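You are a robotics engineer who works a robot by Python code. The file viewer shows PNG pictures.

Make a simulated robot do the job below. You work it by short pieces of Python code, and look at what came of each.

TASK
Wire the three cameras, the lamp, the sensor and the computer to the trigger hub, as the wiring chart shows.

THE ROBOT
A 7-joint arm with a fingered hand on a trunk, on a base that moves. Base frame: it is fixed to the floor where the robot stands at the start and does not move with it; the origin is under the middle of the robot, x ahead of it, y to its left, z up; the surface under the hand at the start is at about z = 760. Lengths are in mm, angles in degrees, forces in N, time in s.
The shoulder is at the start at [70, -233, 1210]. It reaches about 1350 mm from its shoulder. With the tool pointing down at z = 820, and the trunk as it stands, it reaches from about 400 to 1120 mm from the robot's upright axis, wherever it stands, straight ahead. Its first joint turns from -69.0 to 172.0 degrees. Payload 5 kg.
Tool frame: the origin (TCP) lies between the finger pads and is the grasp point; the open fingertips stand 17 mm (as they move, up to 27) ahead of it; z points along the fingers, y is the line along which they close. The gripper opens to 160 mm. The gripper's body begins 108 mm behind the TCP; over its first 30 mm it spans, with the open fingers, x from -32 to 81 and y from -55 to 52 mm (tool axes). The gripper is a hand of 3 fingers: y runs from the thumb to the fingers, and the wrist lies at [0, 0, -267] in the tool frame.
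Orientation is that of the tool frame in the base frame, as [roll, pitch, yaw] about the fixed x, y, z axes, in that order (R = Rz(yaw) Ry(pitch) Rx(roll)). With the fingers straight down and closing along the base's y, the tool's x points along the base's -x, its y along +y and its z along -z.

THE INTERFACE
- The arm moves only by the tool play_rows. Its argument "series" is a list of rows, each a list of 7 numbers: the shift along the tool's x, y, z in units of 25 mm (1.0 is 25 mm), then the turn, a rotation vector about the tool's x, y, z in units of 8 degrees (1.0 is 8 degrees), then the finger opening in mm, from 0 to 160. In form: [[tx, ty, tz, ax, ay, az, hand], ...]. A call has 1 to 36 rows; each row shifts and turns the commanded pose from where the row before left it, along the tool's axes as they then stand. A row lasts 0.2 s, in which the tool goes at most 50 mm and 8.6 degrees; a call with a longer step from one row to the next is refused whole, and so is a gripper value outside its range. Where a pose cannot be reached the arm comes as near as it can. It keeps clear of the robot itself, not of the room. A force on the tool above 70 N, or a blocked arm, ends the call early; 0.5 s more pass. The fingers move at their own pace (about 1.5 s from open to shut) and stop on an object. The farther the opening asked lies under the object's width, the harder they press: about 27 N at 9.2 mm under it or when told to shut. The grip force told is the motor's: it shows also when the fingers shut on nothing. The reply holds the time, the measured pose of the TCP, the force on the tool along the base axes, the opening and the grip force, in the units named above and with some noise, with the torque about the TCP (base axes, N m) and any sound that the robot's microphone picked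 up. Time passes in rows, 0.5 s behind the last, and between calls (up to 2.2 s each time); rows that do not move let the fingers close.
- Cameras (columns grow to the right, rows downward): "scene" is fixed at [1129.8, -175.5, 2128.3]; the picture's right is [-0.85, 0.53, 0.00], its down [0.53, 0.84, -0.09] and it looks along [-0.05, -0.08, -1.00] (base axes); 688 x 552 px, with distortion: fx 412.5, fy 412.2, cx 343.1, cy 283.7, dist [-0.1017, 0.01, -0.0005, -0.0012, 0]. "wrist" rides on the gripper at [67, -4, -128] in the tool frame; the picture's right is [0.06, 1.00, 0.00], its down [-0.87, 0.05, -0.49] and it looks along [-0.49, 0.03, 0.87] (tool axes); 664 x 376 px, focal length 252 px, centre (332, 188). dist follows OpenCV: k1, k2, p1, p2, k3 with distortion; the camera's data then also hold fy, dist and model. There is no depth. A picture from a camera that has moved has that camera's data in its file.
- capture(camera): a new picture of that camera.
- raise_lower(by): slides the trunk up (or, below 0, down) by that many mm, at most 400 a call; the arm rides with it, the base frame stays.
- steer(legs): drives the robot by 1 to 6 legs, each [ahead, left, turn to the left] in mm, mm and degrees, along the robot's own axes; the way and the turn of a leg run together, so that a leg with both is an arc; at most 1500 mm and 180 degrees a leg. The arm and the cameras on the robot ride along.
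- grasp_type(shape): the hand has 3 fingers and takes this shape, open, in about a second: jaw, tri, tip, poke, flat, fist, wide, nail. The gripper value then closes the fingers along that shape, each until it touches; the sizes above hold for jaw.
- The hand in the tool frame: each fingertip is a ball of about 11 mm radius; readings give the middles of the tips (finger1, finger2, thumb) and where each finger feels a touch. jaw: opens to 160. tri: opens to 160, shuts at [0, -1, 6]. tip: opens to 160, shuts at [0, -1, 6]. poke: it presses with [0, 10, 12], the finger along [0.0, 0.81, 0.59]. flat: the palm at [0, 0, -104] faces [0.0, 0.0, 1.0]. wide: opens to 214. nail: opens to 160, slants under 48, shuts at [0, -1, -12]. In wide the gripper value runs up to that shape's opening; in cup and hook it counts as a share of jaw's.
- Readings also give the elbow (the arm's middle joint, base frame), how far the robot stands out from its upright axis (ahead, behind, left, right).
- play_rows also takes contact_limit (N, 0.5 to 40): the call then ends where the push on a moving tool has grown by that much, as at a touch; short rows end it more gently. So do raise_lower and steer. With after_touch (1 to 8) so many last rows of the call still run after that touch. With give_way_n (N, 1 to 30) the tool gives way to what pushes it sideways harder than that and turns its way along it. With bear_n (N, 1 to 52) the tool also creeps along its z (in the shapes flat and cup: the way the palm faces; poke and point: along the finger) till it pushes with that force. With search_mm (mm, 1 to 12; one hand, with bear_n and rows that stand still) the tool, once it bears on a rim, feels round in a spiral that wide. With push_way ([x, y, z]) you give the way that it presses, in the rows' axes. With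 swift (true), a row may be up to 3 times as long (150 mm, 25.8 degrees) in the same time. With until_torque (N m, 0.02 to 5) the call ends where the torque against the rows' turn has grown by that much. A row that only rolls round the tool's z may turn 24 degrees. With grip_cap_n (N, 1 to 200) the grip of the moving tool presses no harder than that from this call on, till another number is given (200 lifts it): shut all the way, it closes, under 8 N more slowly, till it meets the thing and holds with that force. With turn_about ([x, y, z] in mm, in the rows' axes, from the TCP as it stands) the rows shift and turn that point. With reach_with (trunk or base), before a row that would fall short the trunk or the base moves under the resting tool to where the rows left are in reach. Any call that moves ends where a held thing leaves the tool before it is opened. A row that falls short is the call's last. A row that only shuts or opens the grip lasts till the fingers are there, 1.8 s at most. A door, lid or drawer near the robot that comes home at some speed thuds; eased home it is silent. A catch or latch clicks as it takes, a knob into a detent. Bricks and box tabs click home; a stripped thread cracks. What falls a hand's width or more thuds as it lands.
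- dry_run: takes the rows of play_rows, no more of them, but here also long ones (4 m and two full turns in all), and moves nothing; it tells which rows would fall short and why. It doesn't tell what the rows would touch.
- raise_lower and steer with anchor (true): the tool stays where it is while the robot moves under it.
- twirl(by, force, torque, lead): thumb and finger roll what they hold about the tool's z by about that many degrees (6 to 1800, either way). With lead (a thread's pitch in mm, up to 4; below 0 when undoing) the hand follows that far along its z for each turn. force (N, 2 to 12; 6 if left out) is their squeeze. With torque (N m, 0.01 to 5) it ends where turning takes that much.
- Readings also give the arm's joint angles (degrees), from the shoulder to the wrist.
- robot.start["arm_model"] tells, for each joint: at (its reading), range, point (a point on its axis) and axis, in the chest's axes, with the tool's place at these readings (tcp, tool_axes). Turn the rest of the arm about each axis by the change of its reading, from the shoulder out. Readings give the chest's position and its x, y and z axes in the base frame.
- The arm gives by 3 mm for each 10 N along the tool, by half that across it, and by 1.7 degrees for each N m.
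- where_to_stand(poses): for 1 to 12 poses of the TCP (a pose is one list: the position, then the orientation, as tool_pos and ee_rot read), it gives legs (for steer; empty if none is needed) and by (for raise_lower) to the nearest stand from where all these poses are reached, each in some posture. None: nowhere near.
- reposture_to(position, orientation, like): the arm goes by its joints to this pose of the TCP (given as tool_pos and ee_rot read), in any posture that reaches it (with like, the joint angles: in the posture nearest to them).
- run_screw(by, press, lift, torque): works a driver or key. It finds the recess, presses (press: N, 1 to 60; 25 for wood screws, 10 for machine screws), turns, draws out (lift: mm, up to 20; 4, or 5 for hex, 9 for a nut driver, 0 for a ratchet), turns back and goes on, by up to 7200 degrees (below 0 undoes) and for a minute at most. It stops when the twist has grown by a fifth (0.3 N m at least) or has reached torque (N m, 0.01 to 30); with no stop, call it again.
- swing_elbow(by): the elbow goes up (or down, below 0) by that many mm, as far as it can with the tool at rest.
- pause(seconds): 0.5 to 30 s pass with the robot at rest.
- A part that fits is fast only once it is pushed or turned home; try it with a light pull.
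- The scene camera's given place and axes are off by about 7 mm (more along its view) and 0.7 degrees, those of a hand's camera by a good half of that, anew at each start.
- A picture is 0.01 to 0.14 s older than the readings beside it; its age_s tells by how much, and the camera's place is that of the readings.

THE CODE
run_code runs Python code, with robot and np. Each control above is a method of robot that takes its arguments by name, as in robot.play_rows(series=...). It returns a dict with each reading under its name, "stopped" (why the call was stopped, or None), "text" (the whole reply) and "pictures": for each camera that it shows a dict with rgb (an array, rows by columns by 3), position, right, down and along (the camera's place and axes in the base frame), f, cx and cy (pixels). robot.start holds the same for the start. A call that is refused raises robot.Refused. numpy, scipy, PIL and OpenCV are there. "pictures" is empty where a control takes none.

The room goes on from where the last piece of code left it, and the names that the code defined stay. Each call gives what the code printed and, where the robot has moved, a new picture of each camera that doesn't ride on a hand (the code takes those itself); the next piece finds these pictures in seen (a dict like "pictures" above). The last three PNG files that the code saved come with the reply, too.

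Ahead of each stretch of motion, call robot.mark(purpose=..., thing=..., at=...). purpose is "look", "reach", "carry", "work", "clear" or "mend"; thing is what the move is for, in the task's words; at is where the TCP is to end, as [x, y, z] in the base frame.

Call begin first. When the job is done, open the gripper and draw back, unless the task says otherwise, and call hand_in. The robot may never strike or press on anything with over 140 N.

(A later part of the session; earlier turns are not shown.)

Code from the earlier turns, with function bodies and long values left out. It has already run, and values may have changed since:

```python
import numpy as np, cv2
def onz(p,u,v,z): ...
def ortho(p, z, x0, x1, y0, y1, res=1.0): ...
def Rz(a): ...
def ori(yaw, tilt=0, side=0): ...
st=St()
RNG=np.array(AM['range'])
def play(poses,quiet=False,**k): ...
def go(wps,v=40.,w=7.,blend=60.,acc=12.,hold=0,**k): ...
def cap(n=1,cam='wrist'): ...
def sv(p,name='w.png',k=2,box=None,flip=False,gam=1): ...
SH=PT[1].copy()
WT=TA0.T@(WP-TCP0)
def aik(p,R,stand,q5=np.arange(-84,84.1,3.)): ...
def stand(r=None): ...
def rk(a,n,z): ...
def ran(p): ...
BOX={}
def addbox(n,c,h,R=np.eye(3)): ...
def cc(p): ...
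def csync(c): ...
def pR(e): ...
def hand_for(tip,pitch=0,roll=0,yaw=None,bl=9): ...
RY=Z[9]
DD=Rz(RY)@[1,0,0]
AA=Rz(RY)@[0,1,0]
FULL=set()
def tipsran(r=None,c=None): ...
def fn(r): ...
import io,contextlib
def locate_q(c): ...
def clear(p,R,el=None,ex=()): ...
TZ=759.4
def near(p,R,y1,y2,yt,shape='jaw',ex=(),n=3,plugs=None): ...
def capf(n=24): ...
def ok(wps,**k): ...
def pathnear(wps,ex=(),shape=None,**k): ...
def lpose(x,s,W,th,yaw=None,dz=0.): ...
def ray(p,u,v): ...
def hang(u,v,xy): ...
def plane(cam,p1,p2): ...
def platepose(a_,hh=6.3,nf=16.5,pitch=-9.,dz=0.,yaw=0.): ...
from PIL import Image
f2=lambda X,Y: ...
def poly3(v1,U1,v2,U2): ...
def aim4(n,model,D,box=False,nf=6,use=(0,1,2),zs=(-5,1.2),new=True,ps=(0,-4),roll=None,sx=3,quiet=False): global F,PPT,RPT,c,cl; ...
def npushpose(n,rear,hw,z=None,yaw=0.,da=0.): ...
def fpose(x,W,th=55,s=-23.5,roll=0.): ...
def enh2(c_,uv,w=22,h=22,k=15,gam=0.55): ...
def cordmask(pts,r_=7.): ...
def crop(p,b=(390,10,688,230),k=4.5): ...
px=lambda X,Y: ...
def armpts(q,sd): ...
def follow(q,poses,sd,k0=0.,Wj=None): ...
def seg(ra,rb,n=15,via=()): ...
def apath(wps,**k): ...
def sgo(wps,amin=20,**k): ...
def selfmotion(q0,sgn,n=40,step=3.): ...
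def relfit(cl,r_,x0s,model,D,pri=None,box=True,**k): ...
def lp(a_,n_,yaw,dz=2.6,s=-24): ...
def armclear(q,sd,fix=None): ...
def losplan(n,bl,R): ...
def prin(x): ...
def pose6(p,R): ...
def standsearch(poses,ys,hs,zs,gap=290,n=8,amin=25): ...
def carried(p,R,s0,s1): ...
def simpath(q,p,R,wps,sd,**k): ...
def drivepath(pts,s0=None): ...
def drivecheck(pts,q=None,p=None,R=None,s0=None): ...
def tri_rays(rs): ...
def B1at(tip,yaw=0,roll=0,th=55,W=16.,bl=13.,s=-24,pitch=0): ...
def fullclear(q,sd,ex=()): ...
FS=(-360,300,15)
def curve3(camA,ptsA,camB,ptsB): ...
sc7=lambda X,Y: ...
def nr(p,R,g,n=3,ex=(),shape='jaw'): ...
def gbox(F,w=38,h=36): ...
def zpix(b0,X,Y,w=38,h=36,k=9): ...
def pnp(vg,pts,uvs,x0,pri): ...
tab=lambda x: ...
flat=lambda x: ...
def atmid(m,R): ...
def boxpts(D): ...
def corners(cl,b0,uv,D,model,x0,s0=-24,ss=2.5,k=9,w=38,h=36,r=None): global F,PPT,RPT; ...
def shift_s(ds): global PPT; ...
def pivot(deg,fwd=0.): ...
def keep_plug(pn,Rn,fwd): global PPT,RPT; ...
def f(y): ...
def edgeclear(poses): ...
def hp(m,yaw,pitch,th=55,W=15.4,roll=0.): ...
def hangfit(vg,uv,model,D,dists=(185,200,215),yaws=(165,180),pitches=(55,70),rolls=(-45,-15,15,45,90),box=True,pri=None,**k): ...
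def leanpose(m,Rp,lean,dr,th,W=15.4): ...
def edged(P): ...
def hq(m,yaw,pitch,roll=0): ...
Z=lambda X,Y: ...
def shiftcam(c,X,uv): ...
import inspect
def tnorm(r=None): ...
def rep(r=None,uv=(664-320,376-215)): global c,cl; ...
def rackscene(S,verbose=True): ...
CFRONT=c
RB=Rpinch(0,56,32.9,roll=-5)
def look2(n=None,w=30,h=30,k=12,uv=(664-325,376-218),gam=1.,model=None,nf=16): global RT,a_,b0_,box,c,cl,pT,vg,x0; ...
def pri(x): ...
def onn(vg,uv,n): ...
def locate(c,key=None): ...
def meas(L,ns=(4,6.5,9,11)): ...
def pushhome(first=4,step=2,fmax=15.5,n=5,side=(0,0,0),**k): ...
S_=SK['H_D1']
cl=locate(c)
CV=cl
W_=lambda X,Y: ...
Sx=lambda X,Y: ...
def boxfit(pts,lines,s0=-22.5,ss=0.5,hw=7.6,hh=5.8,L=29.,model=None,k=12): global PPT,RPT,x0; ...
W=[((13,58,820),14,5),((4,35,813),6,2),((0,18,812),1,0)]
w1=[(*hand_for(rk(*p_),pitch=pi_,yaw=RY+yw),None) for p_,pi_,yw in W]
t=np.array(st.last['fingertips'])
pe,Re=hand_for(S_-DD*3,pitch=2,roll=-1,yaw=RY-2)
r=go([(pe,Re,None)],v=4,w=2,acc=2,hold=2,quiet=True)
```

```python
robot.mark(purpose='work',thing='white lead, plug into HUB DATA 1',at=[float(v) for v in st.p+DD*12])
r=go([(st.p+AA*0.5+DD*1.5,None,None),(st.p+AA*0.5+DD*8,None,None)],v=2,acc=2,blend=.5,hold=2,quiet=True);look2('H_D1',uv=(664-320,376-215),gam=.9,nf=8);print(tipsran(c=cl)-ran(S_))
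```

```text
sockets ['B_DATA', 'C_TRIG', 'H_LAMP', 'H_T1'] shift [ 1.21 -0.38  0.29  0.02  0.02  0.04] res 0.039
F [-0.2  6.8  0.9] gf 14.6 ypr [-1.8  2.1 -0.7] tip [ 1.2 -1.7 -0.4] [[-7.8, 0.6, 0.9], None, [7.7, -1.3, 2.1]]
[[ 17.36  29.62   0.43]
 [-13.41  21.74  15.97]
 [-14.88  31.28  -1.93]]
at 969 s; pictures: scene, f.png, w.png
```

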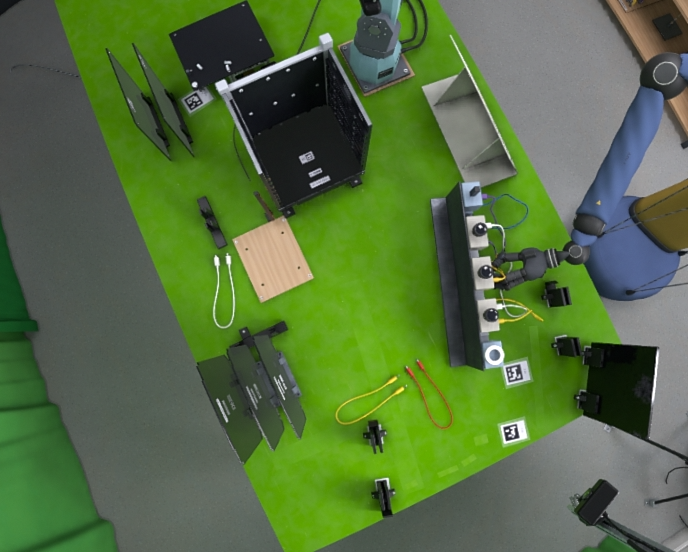

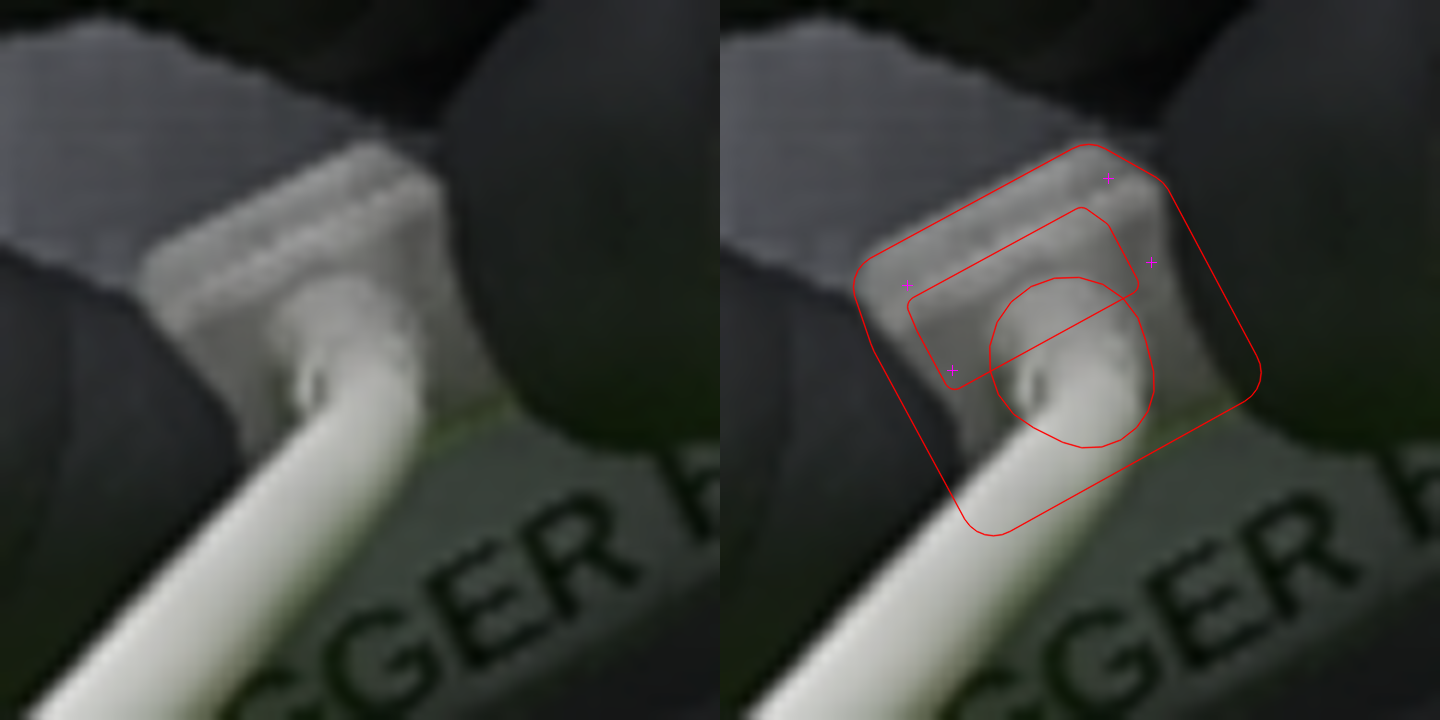

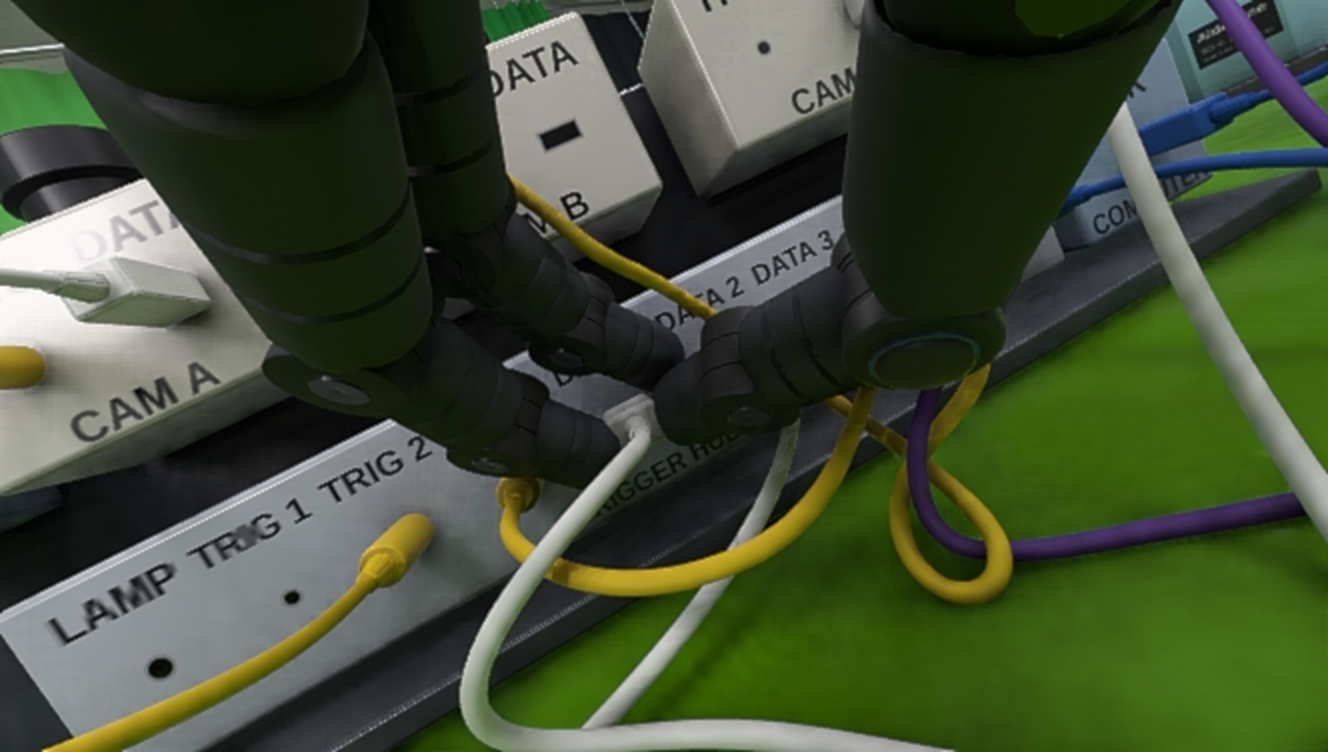

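```python
r=pushhome(2,2,12,2,side=-AA*0.7,grip_cap_n=17);look2('H_D1',uv=(664-320,376-215),gam=.9,nf=8);print(r['touch'],r['moment'])
```

```text
t 969.7 F [0.7 9.5 1.1] gf 16.9 mid [ 0.5 30.  -0.9] f2 [-14.2  21.2  15.8] [[-7.2, 0.5, 1.0], None, [8.6, -1.4, 1.7]] None None
t 970.4 F [0.3 8.7 1.6] gf 17.0 mid [ 1.  27.4 -0.3] f2 [-14.2  18.7  15.7] [[-6.6, 0.9, -0.0], None, [7.2, -1.6, 0.9]] None None
sockets ['B_DATA', 'C_TRIG', 'H_LAMP', 'H_T1'] shift [ 0.94 -0.28 -0.33  0.02  0.03  0.05] res 0.048
F [0.3 8.7 1.6] gf 17.0 ypr [-1.8  2.2 -0.7] tip [ 0.4 -4.7 -0.7] [[-6.6, 0.9, -0.0], None, [7.2, -1.6, 0.9]]
[[12.3, 12.8, 6.1], None, [2.7, -1.6, 5.2]] [0.0, 0.09, -0.02]
at 970 s; pictures: scene, f.png, w.png
```

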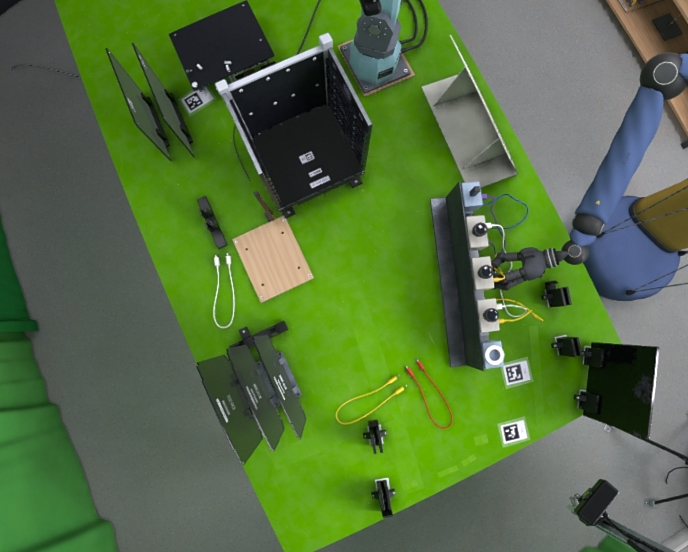

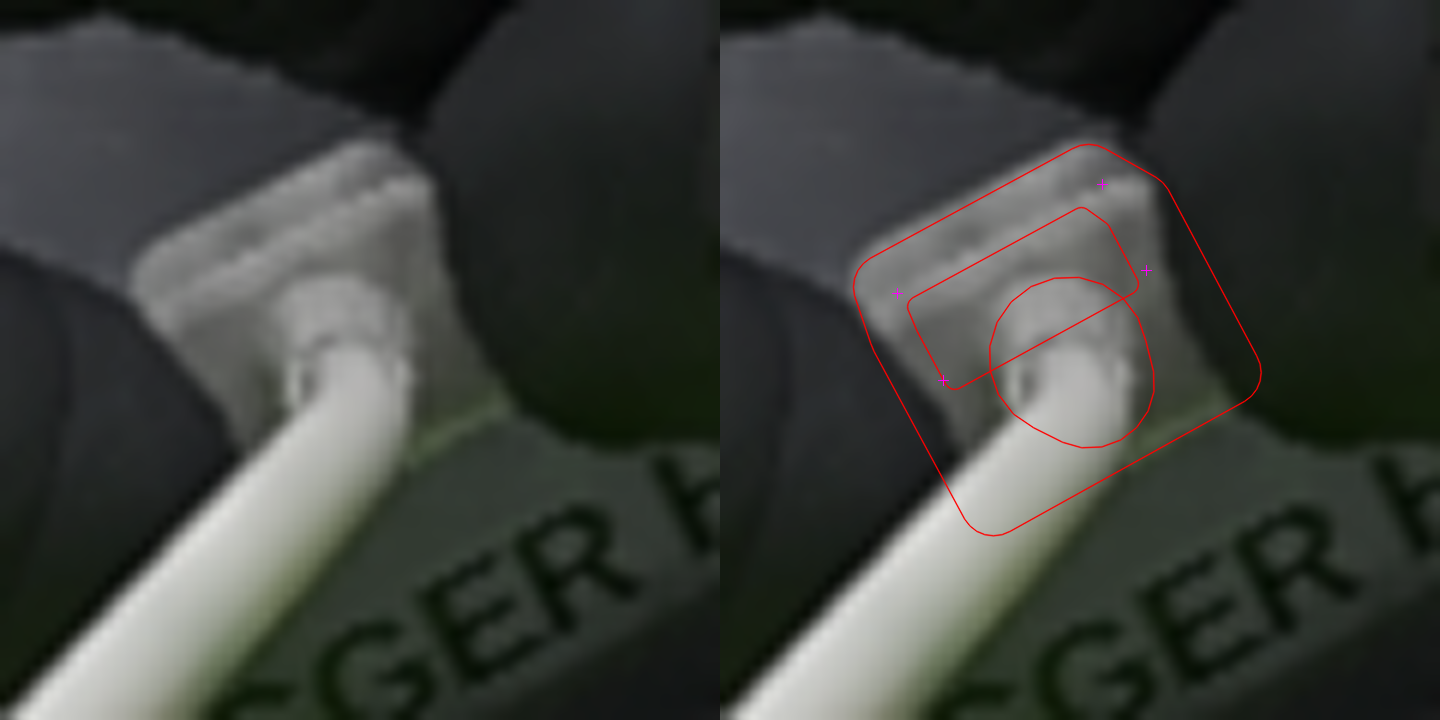

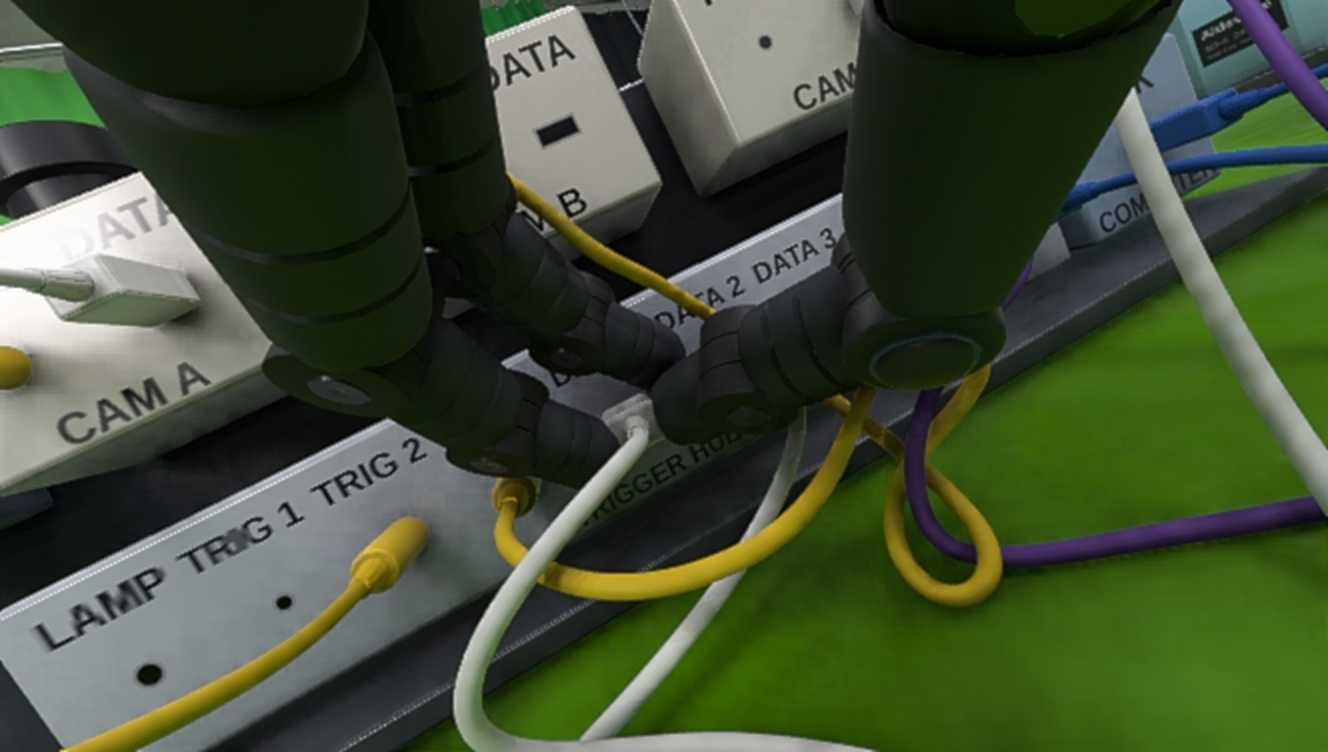

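```python
r=pushhome(3.5,2,16,4);print(r['touch'],r['moment'])
```

```text
t 971.3 F [ 0.  14.3  1. ] gf 16.2 mid [ 0.9 26.1 -1. ] f2 [-13.8  16.8  15.3] [[-7.0, 0.7, 0.1], None, [8.3, -2.4, 0.3]] None None
t 972.0 F [ 0.2 12.8  1.1] gf 17.2 mid [ 0.9 23.4 -0.8] f2 [-13.8  14.1  15.5] [[-7.0, 1.4, 1.1], None, [8.1, -2.4, 1.0]] snap None
[[11.5, 12.9, 5.1], None, [3.1, -1.9, 5.1]] [0.0, 0.14, -0.06]
at 972 s; pictures: scene
```

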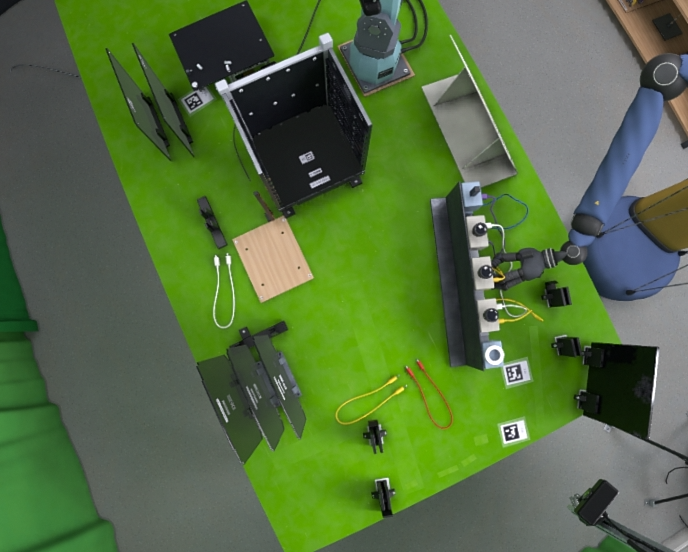

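```python
FULL.add('H_D1')
d=(fn(st.last)[1]+3)/1.95
r=go([(st.p-DD*d,None,None)],v=4,acc=4,hold=2,quiet=True);c=capf(3);cl=locate_q(c);csync(cl);print(fn(r),tipsran(c=cl)-ran(S_),r.get('heard'),r['stopped'])
S=cap(16,'scene');Image.fromarray(ortho(S,768,1240,1560,-720,-240,0.4)).save('o.png')
```

```text
[ 2.33 -2.46  1.17] [[ 15.92  23.1    0.65]
 [-14.86  15.27  16.21]
 [-16.19  25.81  -0.88]] None None
at 973 s; pictures: scene, o.png
```

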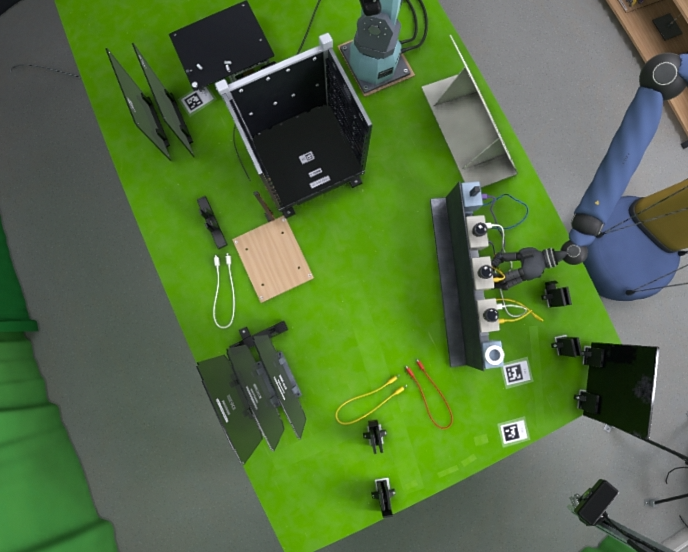

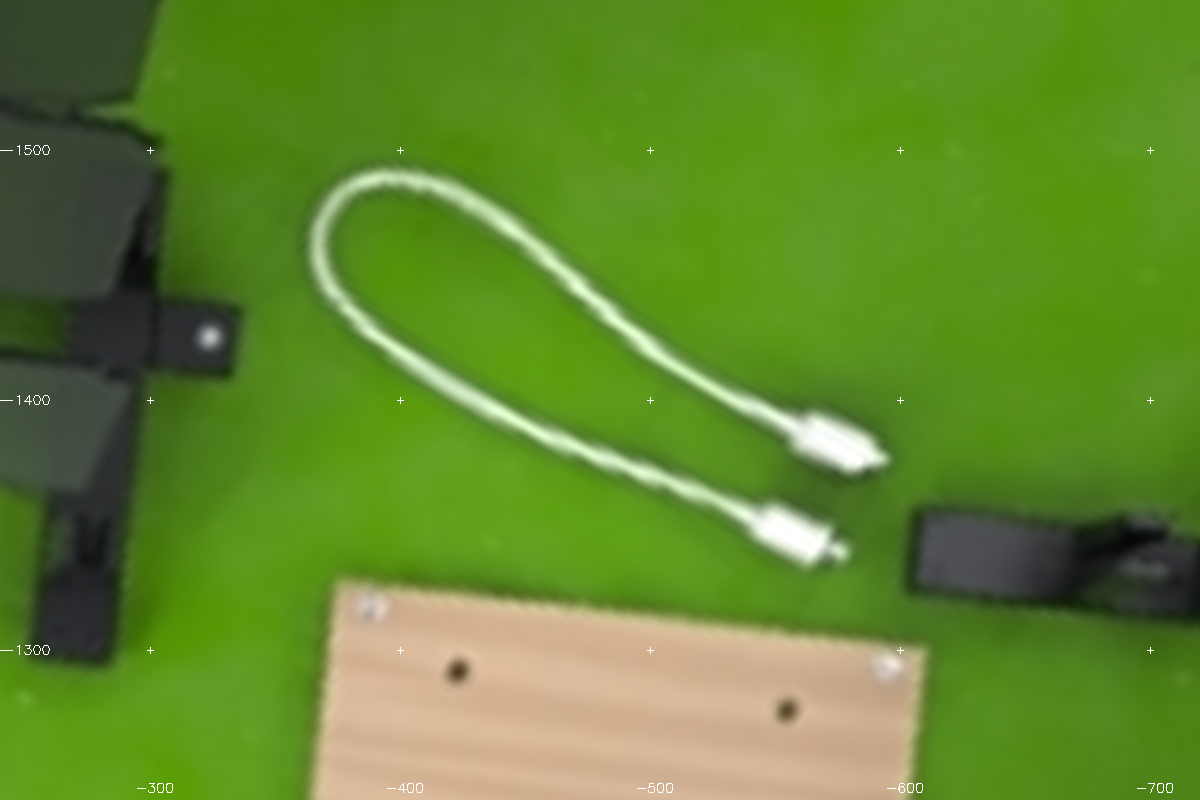

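```python
def w3pose(yaw,th):
    m=np.array([1345.,-549,0]);x=np.r_[m[:2]+23*Rz(yaw)[:2,0],0,yaw,0,0];return lpose(x,-23,12.4,th,dz=2)
for yw,th in ((-111,45),(-100,50),(-90,55),(-90,45),(-80,55),(-70,55)):
    p,R=w3pose(yw,th);print('---',yw,th,(p+R@WT).round(),clear(p,R))
    for gap in (290,250,210,180):
        with contextlib.redirect_stdout(io.StringIO()): res=standsearch([(p,R)],[-250,-175,-100],[45,60,75],[1130,1200,1270],gap=gap,amin=25)
        if res: print(gap,round(res[0][0]),res[0][1:])
```

```text
--- -111 45 [1404. -371.  973.] (26, 'plates')
--- -100 50 [1370. -346.  955.] (6, 'plates')
--- -90 55 [1334. -330.  936.] (-6, 'plates')
--- -90 45 [1336. -362.  973.] (25, 'plates')
210 28 ([66.0, -250.0, 75.0, 1130.0], [([92.0, 70.0, 119.0, 31.0, 28.0, 59.0, -128.0], (27, 'plates'))])
180 37 ([105.0, -175.0, 75.0, 1130.0], [([92.0, 69.0, 110.0, 40.0, 36.0, 47.0, -124.0], (25, 'plates'))])
--- -80 55 [1296. -335.  936.] (16, 'plates')
--- -70 55 [1260. -347.  936.] (52, 'plates')
290 27 ([-5.0, -175.0, 60.0, 1130.0], [([82.0, 53.0, 116.0, 29.0, 20.0, 43.0, -141.0], (49, 'lens-124'))])
250 40 ([35.0, -175.0, 60.0, 1130.0], [([79.0, 46.0, 101.0, 42.0, 36.0, 29.0, -126.0], (37, 'lens-124'))])
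210 46 ([75.0, -175.0, 45.0, 1130.0], [([82.0, 25.0, 97.0, 50.0, 36.0, 28.0, -126.0], (36, 'chart'))])
180 48 ([114.0, -100.0, 45.0, 1200.0], [([74.0, 26.0, 96.0, 54.0, 36.0, 19.0, -123.0], (54, 'plates'))])
at 973 s; pictures: none, as the robot has not moved
```

```python
sv(S,'o.png',k=6,box=(180,300,330,470))
vF=cc(CFRONT);sv(CFRONT,'w.png',k=6,box=(664-340,376-230,664-240,376-120),flip=True)
print(SH,WT,RNG)
```

```text
[  66.3 -228.2    1.7] [  -0.01   -0.03 -266.72] [[ -66.  170.]
 [ -23.  147.]
 [-147.  147.]
 [   2.  144.]
 [ -84.   84.]
 [-115.  115.]
 [-172.  172.]]
at 973 s; pictures: o.png, w.png
```

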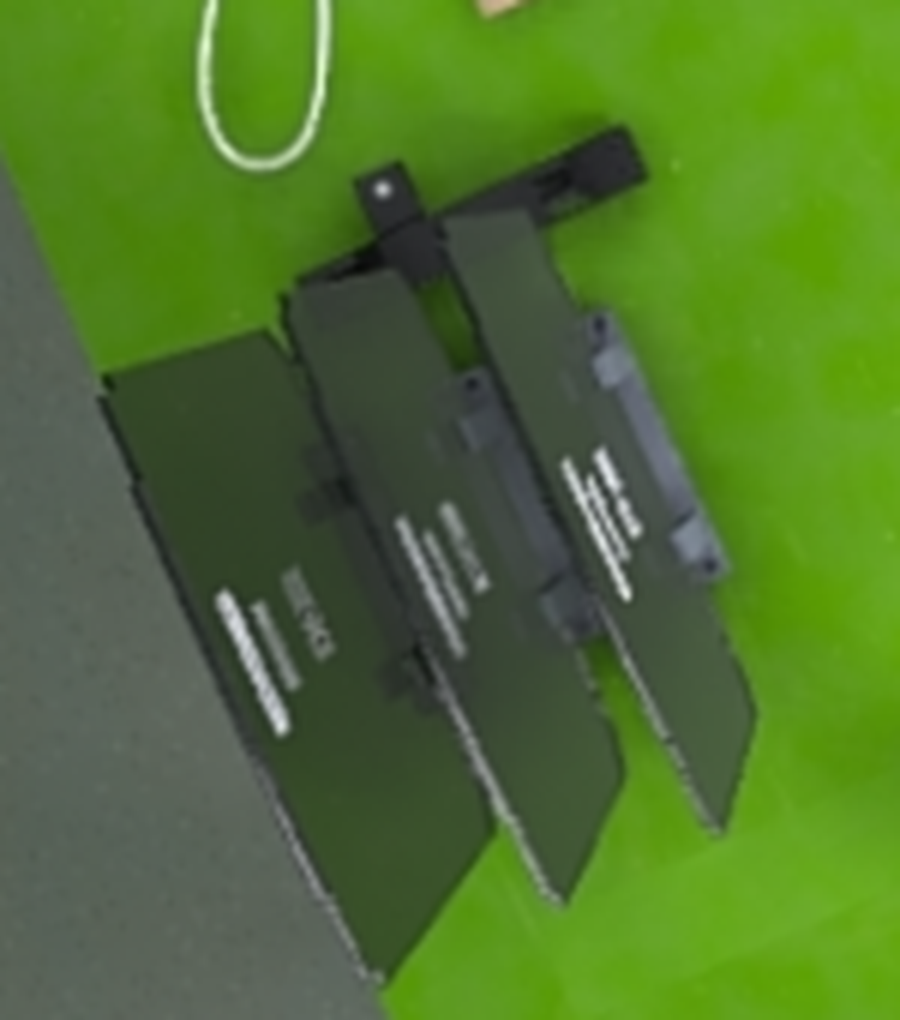

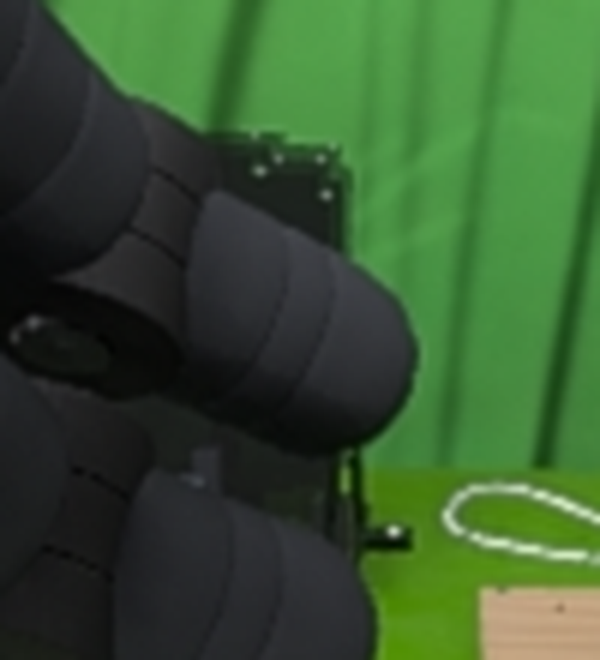

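```python
Q=lambda X,Y:(180+X/6-.5,300+Y/6-.5)
print(onz(S,*Q(530,212),775).round(),[onz(S,*Q(445,222),z).round() for z in (1000,1060)],onz(S,*Q(395,268),775).round(),[onz(S,*Q(287,295),z).round() for z in (1000,1060)],onz(S,*Q(755,715),775).round(),[onz(S,*Q(720,832),z).round() for z in (1000,1060)])
c0,h0,R0_=BOX['plates'];print(R0_)
BOX['plates']=(np.array([1465.,-120.,915.]),np.array([95.,155.,160.]),R0_)
print([(BOX['plates'][0]+R0_@(BOX['plates'][1]*[a,b,1])).round() for a in (-1,1) for b in (-1,1)])
for yw,th in ((-100,48),(-92,52),(-85,54)):
    p,R=w3pose(yw,th);print('---',yw,th,(p+R@WT).round(),clear(p,R))
    for gap in (240,210,185):
      out=[]
      for y in (-200,-150,-100,-50):
        for h in (40,55,70,85):
          for z in (1130,1190,1250):
            sd=(305+.115*y-gap,y,h,z)
            for q in aik(p,R,sd,np.arange(-84,84.1,8.)):
                if q[7]<12:break
                cq=fullclear(q,sd)
                if cq[0]>=35: out.append((round(q[7]),np.round(sd).tolist(),q[:7].round().tolist(),cq,q[8:].round().tolist()))
      out.sort(key=lambda a:-a[0])
      for br in (lambda o:o[2][2]>0,lambda o:o[2][2]<=0):
          b=[o for o in out if br(o)]
          if b:print(gap,b[0])
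```

```text
[1361. -270.  775.] [array([1358., -271., 1000.]), array([1346., -266., 1060.])] [1440. -283.  775.] [array([1437., -281., 1000.]), array([1421., -275., 1060.])] [1400.   25.  775.] [array([1396.,   28., 1000.]), array([1382.,   18., 1060.])]
[[ 0.99  0.11  0.  ]
 [-0.11  0.99 -0.  ]
 [-0.    0.    1.  ]]
[array([1353., -263., 1075.]), array([1388.,   45., 1075.]), array([1542., -285., 1075.]), array([1577.,   23., 1075.])]
--- -100 48 [1370. -353.  962.] (39, 'plates')
185 (23, [97.0, -200.0, 70.0, 1130.0], [88.0, 68.0, 124.0, 27.0, 28.0, 68.0, -121.0], (41, 'plates'), [896.0, -229.0, 1107.0])
185 (20, [103.0, -150.0, 55.0, 1190.0], [44.0, 63.0, -8.0, 22.0, -4.0, -94.0, 40.0], (41, 'plates'), [855.0, -341.0, 1033.0])
--- -92 52 [1342. -339.  948.] (28, 'plates')
--- -85 54 [1315. -335.  940.] (33, 'plates')
240 (25, [42.0, -200.0, 70.0, 1130.0], [82.0, 65.0, 122.0, 28.0, 20.0, 57.0, -134.0], (35, 'plates'), [840.0, -200.0, 1084.0])
240 (16, [54.0, -100.0, 55.0, 1190.0], [45.0, 64.0, -17.0, 18.0, -4.0, -79.0, 33.0], (35, 'plates'), [807.0, -297.0, 1040.0])
210 (36, [72.0, -200.0, 70.0, 1130.0], [81.0, 60.0, 110.0, 38.0, 36.0, 46.0, -120.0], (35, 'plates'), [866.0, -153.0, 1083.0])
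210 (30, [84.0, -100.0, 55.0, 1190.0], [28.0, 67.0, -2.0, 32.0, -28.0, -85.0, 55.0], (35, 'plates'), [812.0, -362.0, 1022.0])
185 (43, [108.0, -100.0, 55.0, 1130.0], [83.0, 43.0, 104.0, 45.0, 36.0, 40.0, -122.0], (35, 'plates'), [889.0, -103.0, 1080.0])
185 (31, [108.0, -100.0, 55.0, 1190.0], [28.0, 69.0, -3.0, 33.0, -52.0, -84.0, 78.0], (35, 'plates'), [837.0, -374.0, 1036.0])
at 973 s; pictures: none, as the robot has not moved
```

```python
sF=stand();W3=(92,-100,55);t=np.array(st.last['fingertips']);print(t,sF)
ty=st.R[:,1]*((t[0,1]+t[2,1])/2)
def tipback(a_,n_,z_,pi_,yw): 
    p,R=hand_for(rk(a_,n_,z_),pitch=pi_,yaw=RY+yw);return (p+ty,R,14.)
pt=np.array([485,-330,1180.]);Rtr=ori(-75,50)
w1=[(st.p+ty-DD*18+[0,0,2],None,14.),tipback(6,36,824,9,2),tipback(16,68,850,20,7),tipback(12,115,885,24,8),([490,-90,1050],ori(-45,42),20.),(pt,Rtr,24.)]
print(pathnear(w1,v=20,blend=25));a=apath(w1,v=20,blend=25);print(a);ok(w1,v=20,blend=25)
q1=np.array(a[2]);drivecheck([W3],q=q1,p=pt,R=Rtr);sH=(*W3,sF[3]);p2,R2=carried(pt,Rtr,sF,sH)
pw_,Rw_=w3pose(-88,53);pv=pw_+[0,12,50];dz=sF[3]-1195
o=simpath(q1,p2,R2,[(pv+[0,0,dz],Rw_,24)],sH);print(o);q2=o[3];sL=(*W3,1195)
print([fullclear(q2,(*W3,z)) for z in (1400,1300,1195)]);o=simpath(q2,pv,Rw_,[(pw_,Rw_,24)],sL);print(o);q3=o[3]
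o=simpath(q3,pw_,Rw_,[(pw_+[-5,10,60],None,0),([1290,-470,1000],pR([-60,0,45])@RB,0),([1200,-350,1235],pR([-25,0,85])@RB,0)],sL);print(o);q4=o[3]
print([fullclear(q4,(*W3,z)) for z in (1300,1400,1500)])
print(simpath(q4,np.array([1200,-350,1540.]),pR([-25,0,85])@RB,[([1090,10,1535],pR([13,0,90])@RB,0)],(*W3,1500)))
```

```text
[[ 15.3  18.6   7.5]
 [-15.6   2.    3. ]
 [  0.7  -9.8   2.9]] (-352.7, 304.9, 14.3, 1530.6)
[('H_D1', (0.9, 'f10.0')), ('H_D2', (2.0, 'th0.5')), ('H_T3', (7.0, 'f10.5')), ('holder1', (17.3, 'cam'))]
((65, 'holder1'), -44, array([  55.,   65.,  -52.,   92., -128.,  -57.,  132.]))
32 clear (22, 'holder1') | would fall short: row 29, 30, 31 (row 29: joint 3, 5 at its end (1 is at the shoulder); short by 6.0 mm and 1.0 degrees; another posture of the arm reaches the last pose; with reach_with the robot looks for a place from which the 
arm (58, 'rig') hand (107, 'rig') table gap -80 end [  92. -100.   55. 1531.] [1141.  -35. 1180.]
(-44, 5, (56, 'rig'), array([ 66.,  69., -51.,  14., -67., -70.,  95.]), 15)
[(102, 'plates'), (28, 'plates'), (21, 'plates')]
(7, 4, (21, 'plates'), array([ 63.,  67., -50.,   9., -58., -66.,  88.]), 14)
(-2, 5, (28, 'plates'), array([ 57., 132., -74., 114.,   4., -31., 129.]), 16)
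[(37, 'rig2'), (-15, 'rig2'), (-15, 'rig2')]
(15, 2, (-15, 'rig2'), array([ 57., 117., -66., 122.,   9., -17., 123.]), 16)
at 973 s; pictures: scene
```

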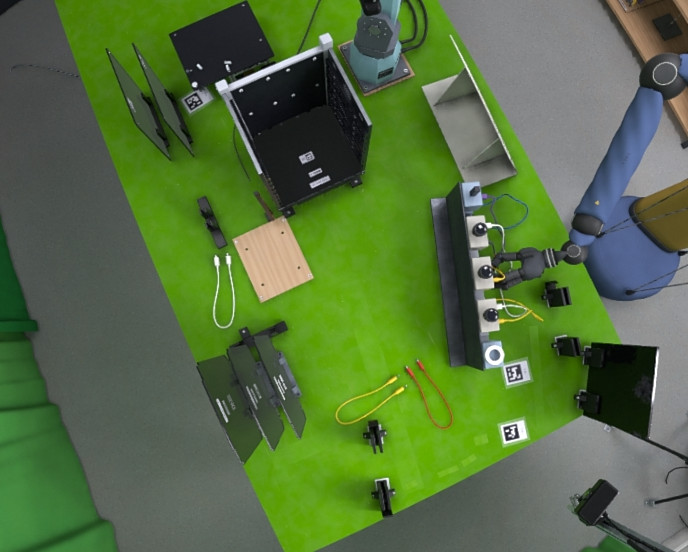

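```python
W3=(98,-105,55);sH=(*W3,sF[3]);sL=(*W3,1195)
pt=np.array([485,-330,1150.]);Rtr=ori(-25,45)
w1=[(st.p+ty-DD*18+[0,0,2],None,14.),tipback(6,36,824,9,2),tipback(16,68,850,20,7),tipback(12,115,885,24,8),([490,-110,1040],ori(-22,42),20.),(pt,Rtr,24.)]
a=apath(w1,v=20,blend=25);print(a);ok(w1,v=20,blend=25)
q1=np.array(a[2]);drivecheck([W3],q=q1,p=pt,R=Rtr);p2,R2=carried(pt,Rtr,sF,sH)
o=simpath(q1,p2,R2,[([1250,-330,1200],ori(-45,45),24),(pv+[0,0,dz],Rw_,24)],sH);print(o);q2=o[3]
print([fullclear(q2,(*W3,z)) for z in (1400,1300,1195)]);o=simpath(q2,pv,Rw_,[(pw_,Rw_,24)],sL);print(o);q3=o[3]
print([(q[:7].round().tolist(),fullclear(q,sL)) for q in aik(pw_,Rw_,sL,np.arange(-84,84.1,12.)) if q[2]<30][:8])
wl=[(pw_+[-5,10,60],None,0),([1280,-460,1000],pR([-60,0,45])@RB,0),([1200,-330,1200],pR([-25,0,80])@RB,0),([1130,-80,1290],pR([10,0,90])@RB,0)]
o=simpath(q3,pw_,Rw_,wl,sL);print(o);q4=o[3]
for zt_ in (1400,1440):
    print([fullclear(q4,(*W3,z)) for z in (1300,zt_)],armpts(q4,(*W3,zt_))[0][3].round());drivecheck([FS],q=q4,p=np.array([1130,-80,1290+zt_-1195.]),R=pR([10,0,90])@RB,s0=(*W3,zt_))
```

```text
((65, 'holder1'), 25, array([ 27.,  97., -47., 111., -40., -37.,  46.]))
30 clear (23, 'holder1') | every row is in reach
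arm (-29, 'rig2') hand (153, 'chart') table gap -86 end [  98. -105.   55. 1531.] [1147.  -40. 1150.]
(-11, 5, (-32, 'rig2'), array([ 60.,  70., -38.,  18., -67., -76.,  93.]), 15)
[(106, 'plates'), (30, 'plates'), (20, 'plates')]
(13, 4, (17, 'plates'), array([ 56.,  68., -39.,  15., -59., -72.,  88.]), 12)
[([31.0, 67.0, -3.0, 30.0, -36.0, -87.0, 64.0], (32, 'plates')), ([30.0, 61.0, -2.0, 30.0, 36.0, -87.0, -3.0], (18, 'sensrod')), ([25.0, 66.0, 4.0, 35.0, -24.0, -90.0, 52.0], (32, 'plates')), ([25.0, 62.0, 1.0, 35.0, 24.0, -90.0, 9.0], (14, 'sensrod')), ([22.0, 65.0, 6.0, 37.0, -12.0, -91.0, 41.0], (25, 'sensrod')), ([23.0, 63.0, 4.0, 37.0, 12.0, -91.0, 20.0], (15, 'sensrod')), ([21.0, 64.0, 6.0, 38.0, 0.0, -91.0, 31.0], (18, 'sensrod')), ([43.0, 68.0, -19.0, 22.0, -48.0, -80.0, 77.0], (32, 'plates'))]
(-5, 5, (20, 'plates'), array([ 41., 128., -60., 118.,  20., -12., 133.]), 13)
[(32, 'rig2'), (31, 'rig2')] [ 588. -607. 1657.]
arm (52, 'rig2') hand (144, 'rig2') table gap -56 end [-360.  300.   15. 1400.] [ 447. -344. 1495.]
[(32, 'rig2'), (31, 'rig2')] [ 588. -607. 1697.]
arm (52, 'rig2') hand (144, 'rig2') table gap -56 end [-360.  300.   15. 1440.] [ 447. -344. 1535.]
at 973 s; pictures: scene
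```

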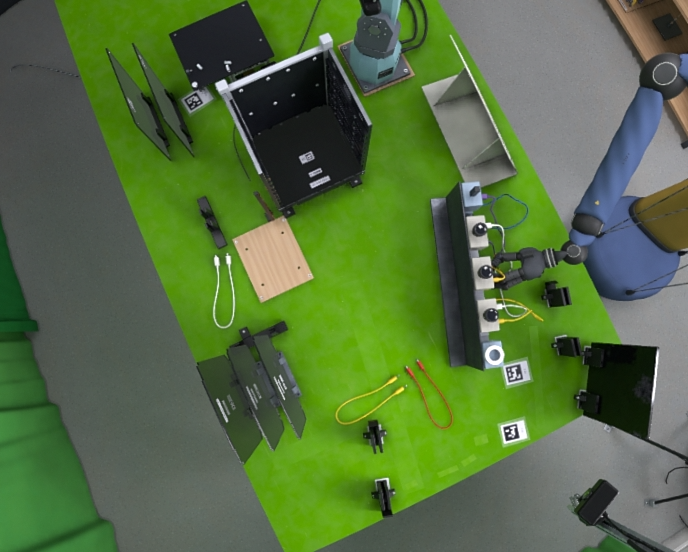

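```python
for pt in (np.array([640,-300,1130.]),np.array([680,-330,1130.])):
    Rtr=ori(-30,50)
    w1=[(st.p+ty-DD*18+[0,0,2],None,14.),tipback(6,36,824,9,2),tipback(16,68,850,20,7),tipback(12,115,885,24,8),([510,-90,1060],ori(-22,42),20.),(pt,Rtr,24.)]
    a=apath(w1,v=20,blend=25);print(a,pathnear(w1,v=20,blend=25)[3:])
    q1=np.array(a[2]);drivecheck([W3],q=q1,p=pt,R=Rtr);p2,R2=carried(pt,Rtr,sF,sH)
    o=simpath(q1,p2,R2,[([1260,-330,1190],ori(-40,48),24),(pv+[0,0,dz],Rw_,24)],sH);print(o);q2=o[3]
    o=simpath(q2,pv,Rw_,[(pw_,Rw_,24)],sL);print(o);q3=o[3]
wl=[(pw_+[-5,10,60],None,0),([1290,-460,1000],pR([-60,0,45])@RB,0),([1250,-330,1200],pR([-25,0,80])@RB,0),([1230,-30,1290],pR([10,0,90])@RB,0)]
o=simpath(q3,pw_,Rw_,wl,sL);print(o);q4=o[3]
for zt_ in (1440,):
    print([fullclear(q4,(*W3,z)) for z in (1300,zt_)],armpts(q4,(*W3,zt_))[0][3].round());drivecheck([FS],q=q4,p=np.array([1230,-30,1290+zt_-1195.]),R=pR([10,0,90])@RB,s0=(*W3,zt_))
```

```text
((65, 'holder1'), 18, array([ 37.,  76., -43.,  93., -46., -49.,  35.])) [('holder1', (17.1, 'cam'))]
arm (80, 'rig2') hand (146, 'rig') table gap -86 end [  98. -105.   55. 1531.] [1245.   84. 1130.]
(-6, 5, (-17, 'rig2'), array([ 60.,  70., -39.,  18., -65., -76.,  91.]), 13)
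(12, 4, (18, 'plates'), array([ 57.,  68., -40.,  14., -56., -72.,  85.]), 12)
((65, 'holder1'), 18, array([ 40.,  73., -43.,  86., -43., -46.,  28.])) [('holder1', (17.0, 'cam'))]
arm (106, 'rig2') hand (158, 'rig') table gap -86 end [  98. -105.   55. 1531.] [1295.   87. 1130.]
(-10, 5, (-11, 'rig2'), array([ 60.,  70., -38.,  19., -70., -77.,  96.]), 20)
(14, 4, (14, 'plates'), array([ 56.,  68., -39.,  16., -62., -73.,  92.]), 20)
(-6, 5, (17, 'plates'), array([ 34., 117., -48., 105.,  12., -10., 132.]), 21)
[(1, 'rig2'), (-2, 'rig2')] [ 680. -564. 1648.]
arm (19, 'rig2') hand (137, 'rig2') table gap -56 end [-360.  300.   15. 1440.] [ 555. -370. 1535.]
at 973 s; pictures: none, as the robot has not moved
```

```python
pt=np.array([660,-315,1130.]);Rtr=ori(-30,50)
robot.mark(purpose='clear',thing='white lead at HUB DATA 1',at=[float(v) for v in pt])
r=play([(st.p+ty*0.9-DD*2.5,st.R,14.),(st.p+ty*0.9-DD*3.5,st.R,14.)],quiet=True);print(fn(r),r.get('touch'),r['fingertips'],r['stopped'])
w1=[(st.p-DD*16+[0,0,3],None,14.),tipback(6,36,826,9,2),tipback(16,68,852,20,7),tipback(12,115,887,24,8)]
r=sgo(w1,v=10,w=3,blend=15,acc=3);print(fn(r),r.get('touch'))
c=capf(4);sv(c,'w.png',2,flip=True)
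```

```text
[ 1.39 -0.54  1.4 ] None [[15.0, 17.8, 6.6], [-15.6, 17.4, 5.9], [-0.1, -19.5, 4.3]] None
18 clear (23, 'holder1') | every row is in reach
arm ((64, 'holder1'), 43, array([ 27.,  59., -46., 100., -41., -50.,  62.]))
t 978.1 pos [548.5, 1.6, 906.1] rot [153.0, 27.1, 125.4] F [0.5, -0.9, -0.3] M [0.01, -0.03, 0.03] w 14.5 gf 0.1 stop None
[-0.58 -0.85 -0.3 ] None
at 978 s; pictures: scene, w.png
```

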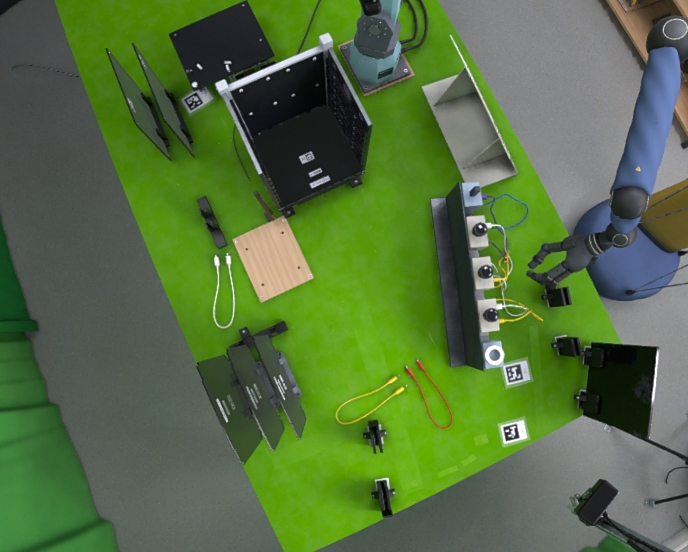

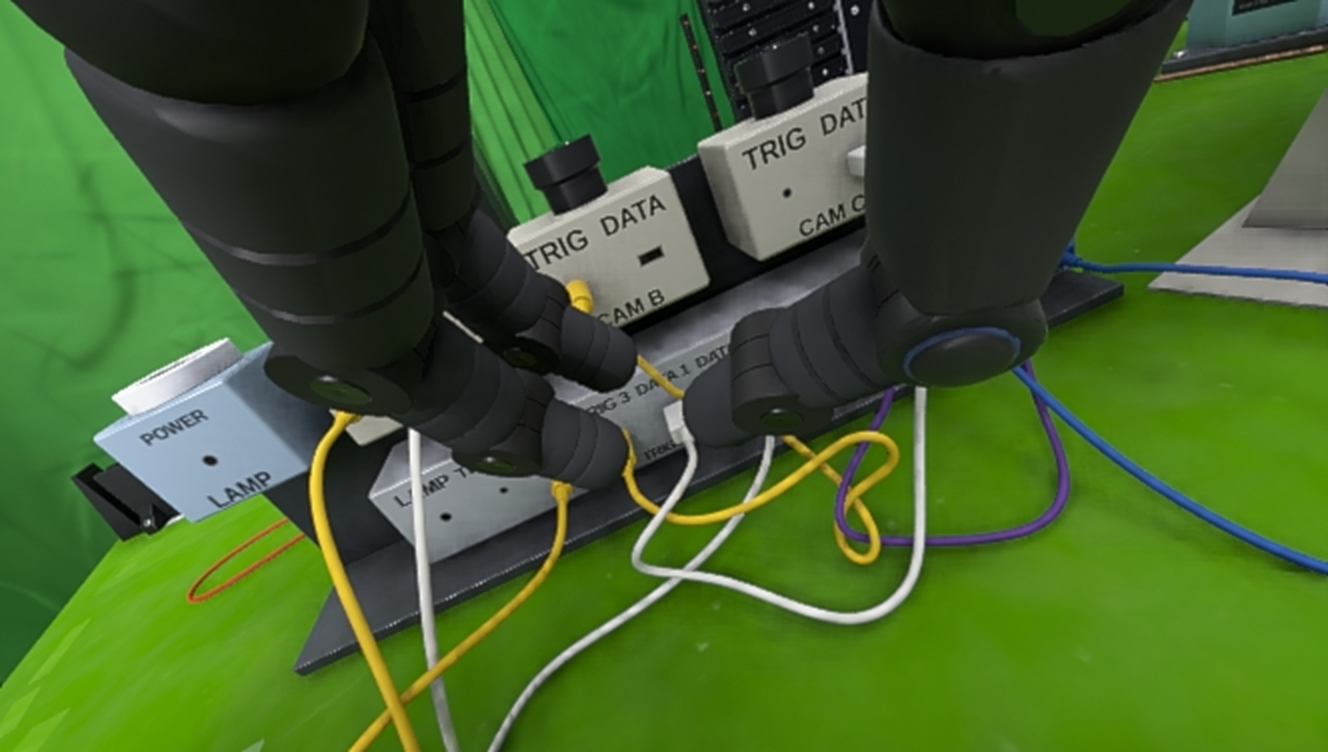

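```python
CV2=cl
robot.mark(purpose='reach',thing='white lead for CAM B DATA',at=[float(v) for v in pw_])
r=sgo([([530,-80,1070],ori(-22,42),20.),(pt,Rtr,24.)],v=36,blend=80,acc=9);print(r['joint angles'],r['elbow'])
drivecheck([W3]);c=cap(3);sv(c,'w.png',2,flip=True)
```

```text
16 clear (101, 'holder1') | every row is in reach
arm ((217, 'holder1'), 19, array([ 39.,  75., -44.,  90., -44., -47.,  32.]))
t 981.9 pos [656.4, -314.5, 1130.0] rot [-179.7, 50.1, 150.1] F [-1.1, -0.8, -0.6] M [0.01, -0.03, -0.04] w 23.2 gf 0.1 stop None
[39.2, 75.2, -44.9, 91.1, -44.0, -48.2, 32.1] [26.7, -392.1, 1415.4]
arm (87, 'rig2') hand (151, 'rig') table gap -86 end [  98. -105.   55. 1531.] [1270.   85. 1130.]
at 982 s; pictures: scene, w.png
```

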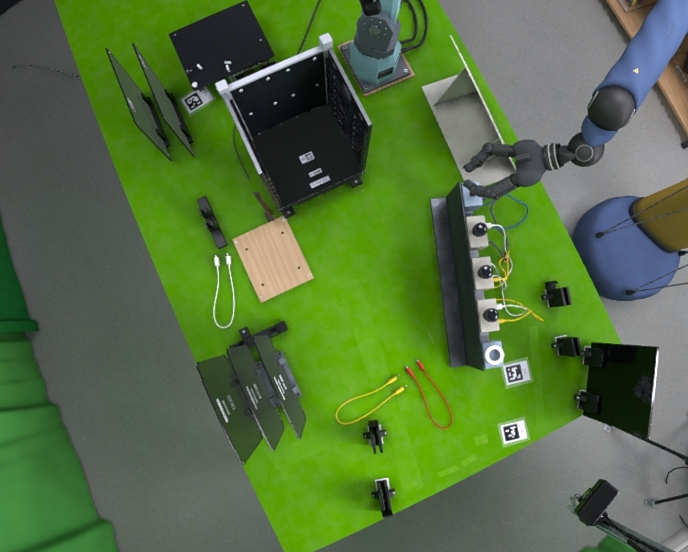

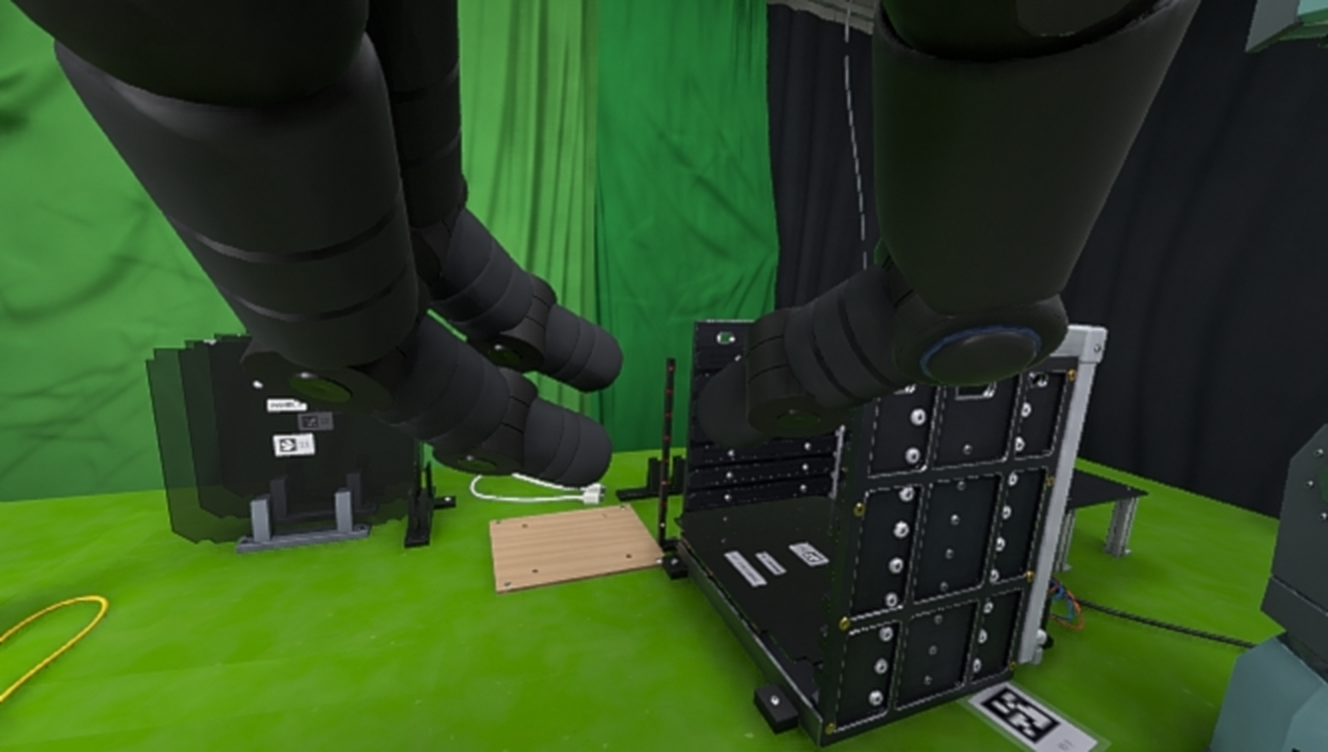

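```python
vg=cc(c);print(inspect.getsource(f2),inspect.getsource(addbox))
A_=onz(vg,*f2(661,556),TZ+5);print('rod foot',A_.round())
o,d=ray(vg,*f2(671,360));print('rod top',(o+d*(A_[0]-o[0])/d[0]).round())
print('rail upright',onz(vg,*f2(420,532),TZ+8).round());o,d=ray(vg,*f2(424,463));print((o+d*(1335-o[0])/d[0]).round())
print('bracket',onz(vg,*f2(618,500),TZ).round());o,d=ray(vg,*f2(655,458));print((o+d*(1335-o[0])/d[0]).round())
print(curve3(vg,[f2(849,20),f2(853,140),f2(864,250)],cc(CV),[f2(660,-70),f2(693,0),f2(750,122),f2(790,210)]).round())
print('plug',onz(vg,*f2(592,497),TZ+8).round())
```

```text
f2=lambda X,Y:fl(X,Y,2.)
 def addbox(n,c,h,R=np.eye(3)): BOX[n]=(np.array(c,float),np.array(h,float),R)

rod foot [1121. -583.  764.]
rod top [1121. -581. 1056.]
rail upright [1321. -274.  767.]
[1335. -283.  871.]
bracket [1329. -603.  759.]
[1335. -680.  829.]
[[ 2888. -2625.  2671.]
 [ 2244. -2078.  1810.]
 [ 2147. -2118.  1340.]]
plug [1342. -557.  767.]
at 982 s; pictures: none, as the robot has not moved
```

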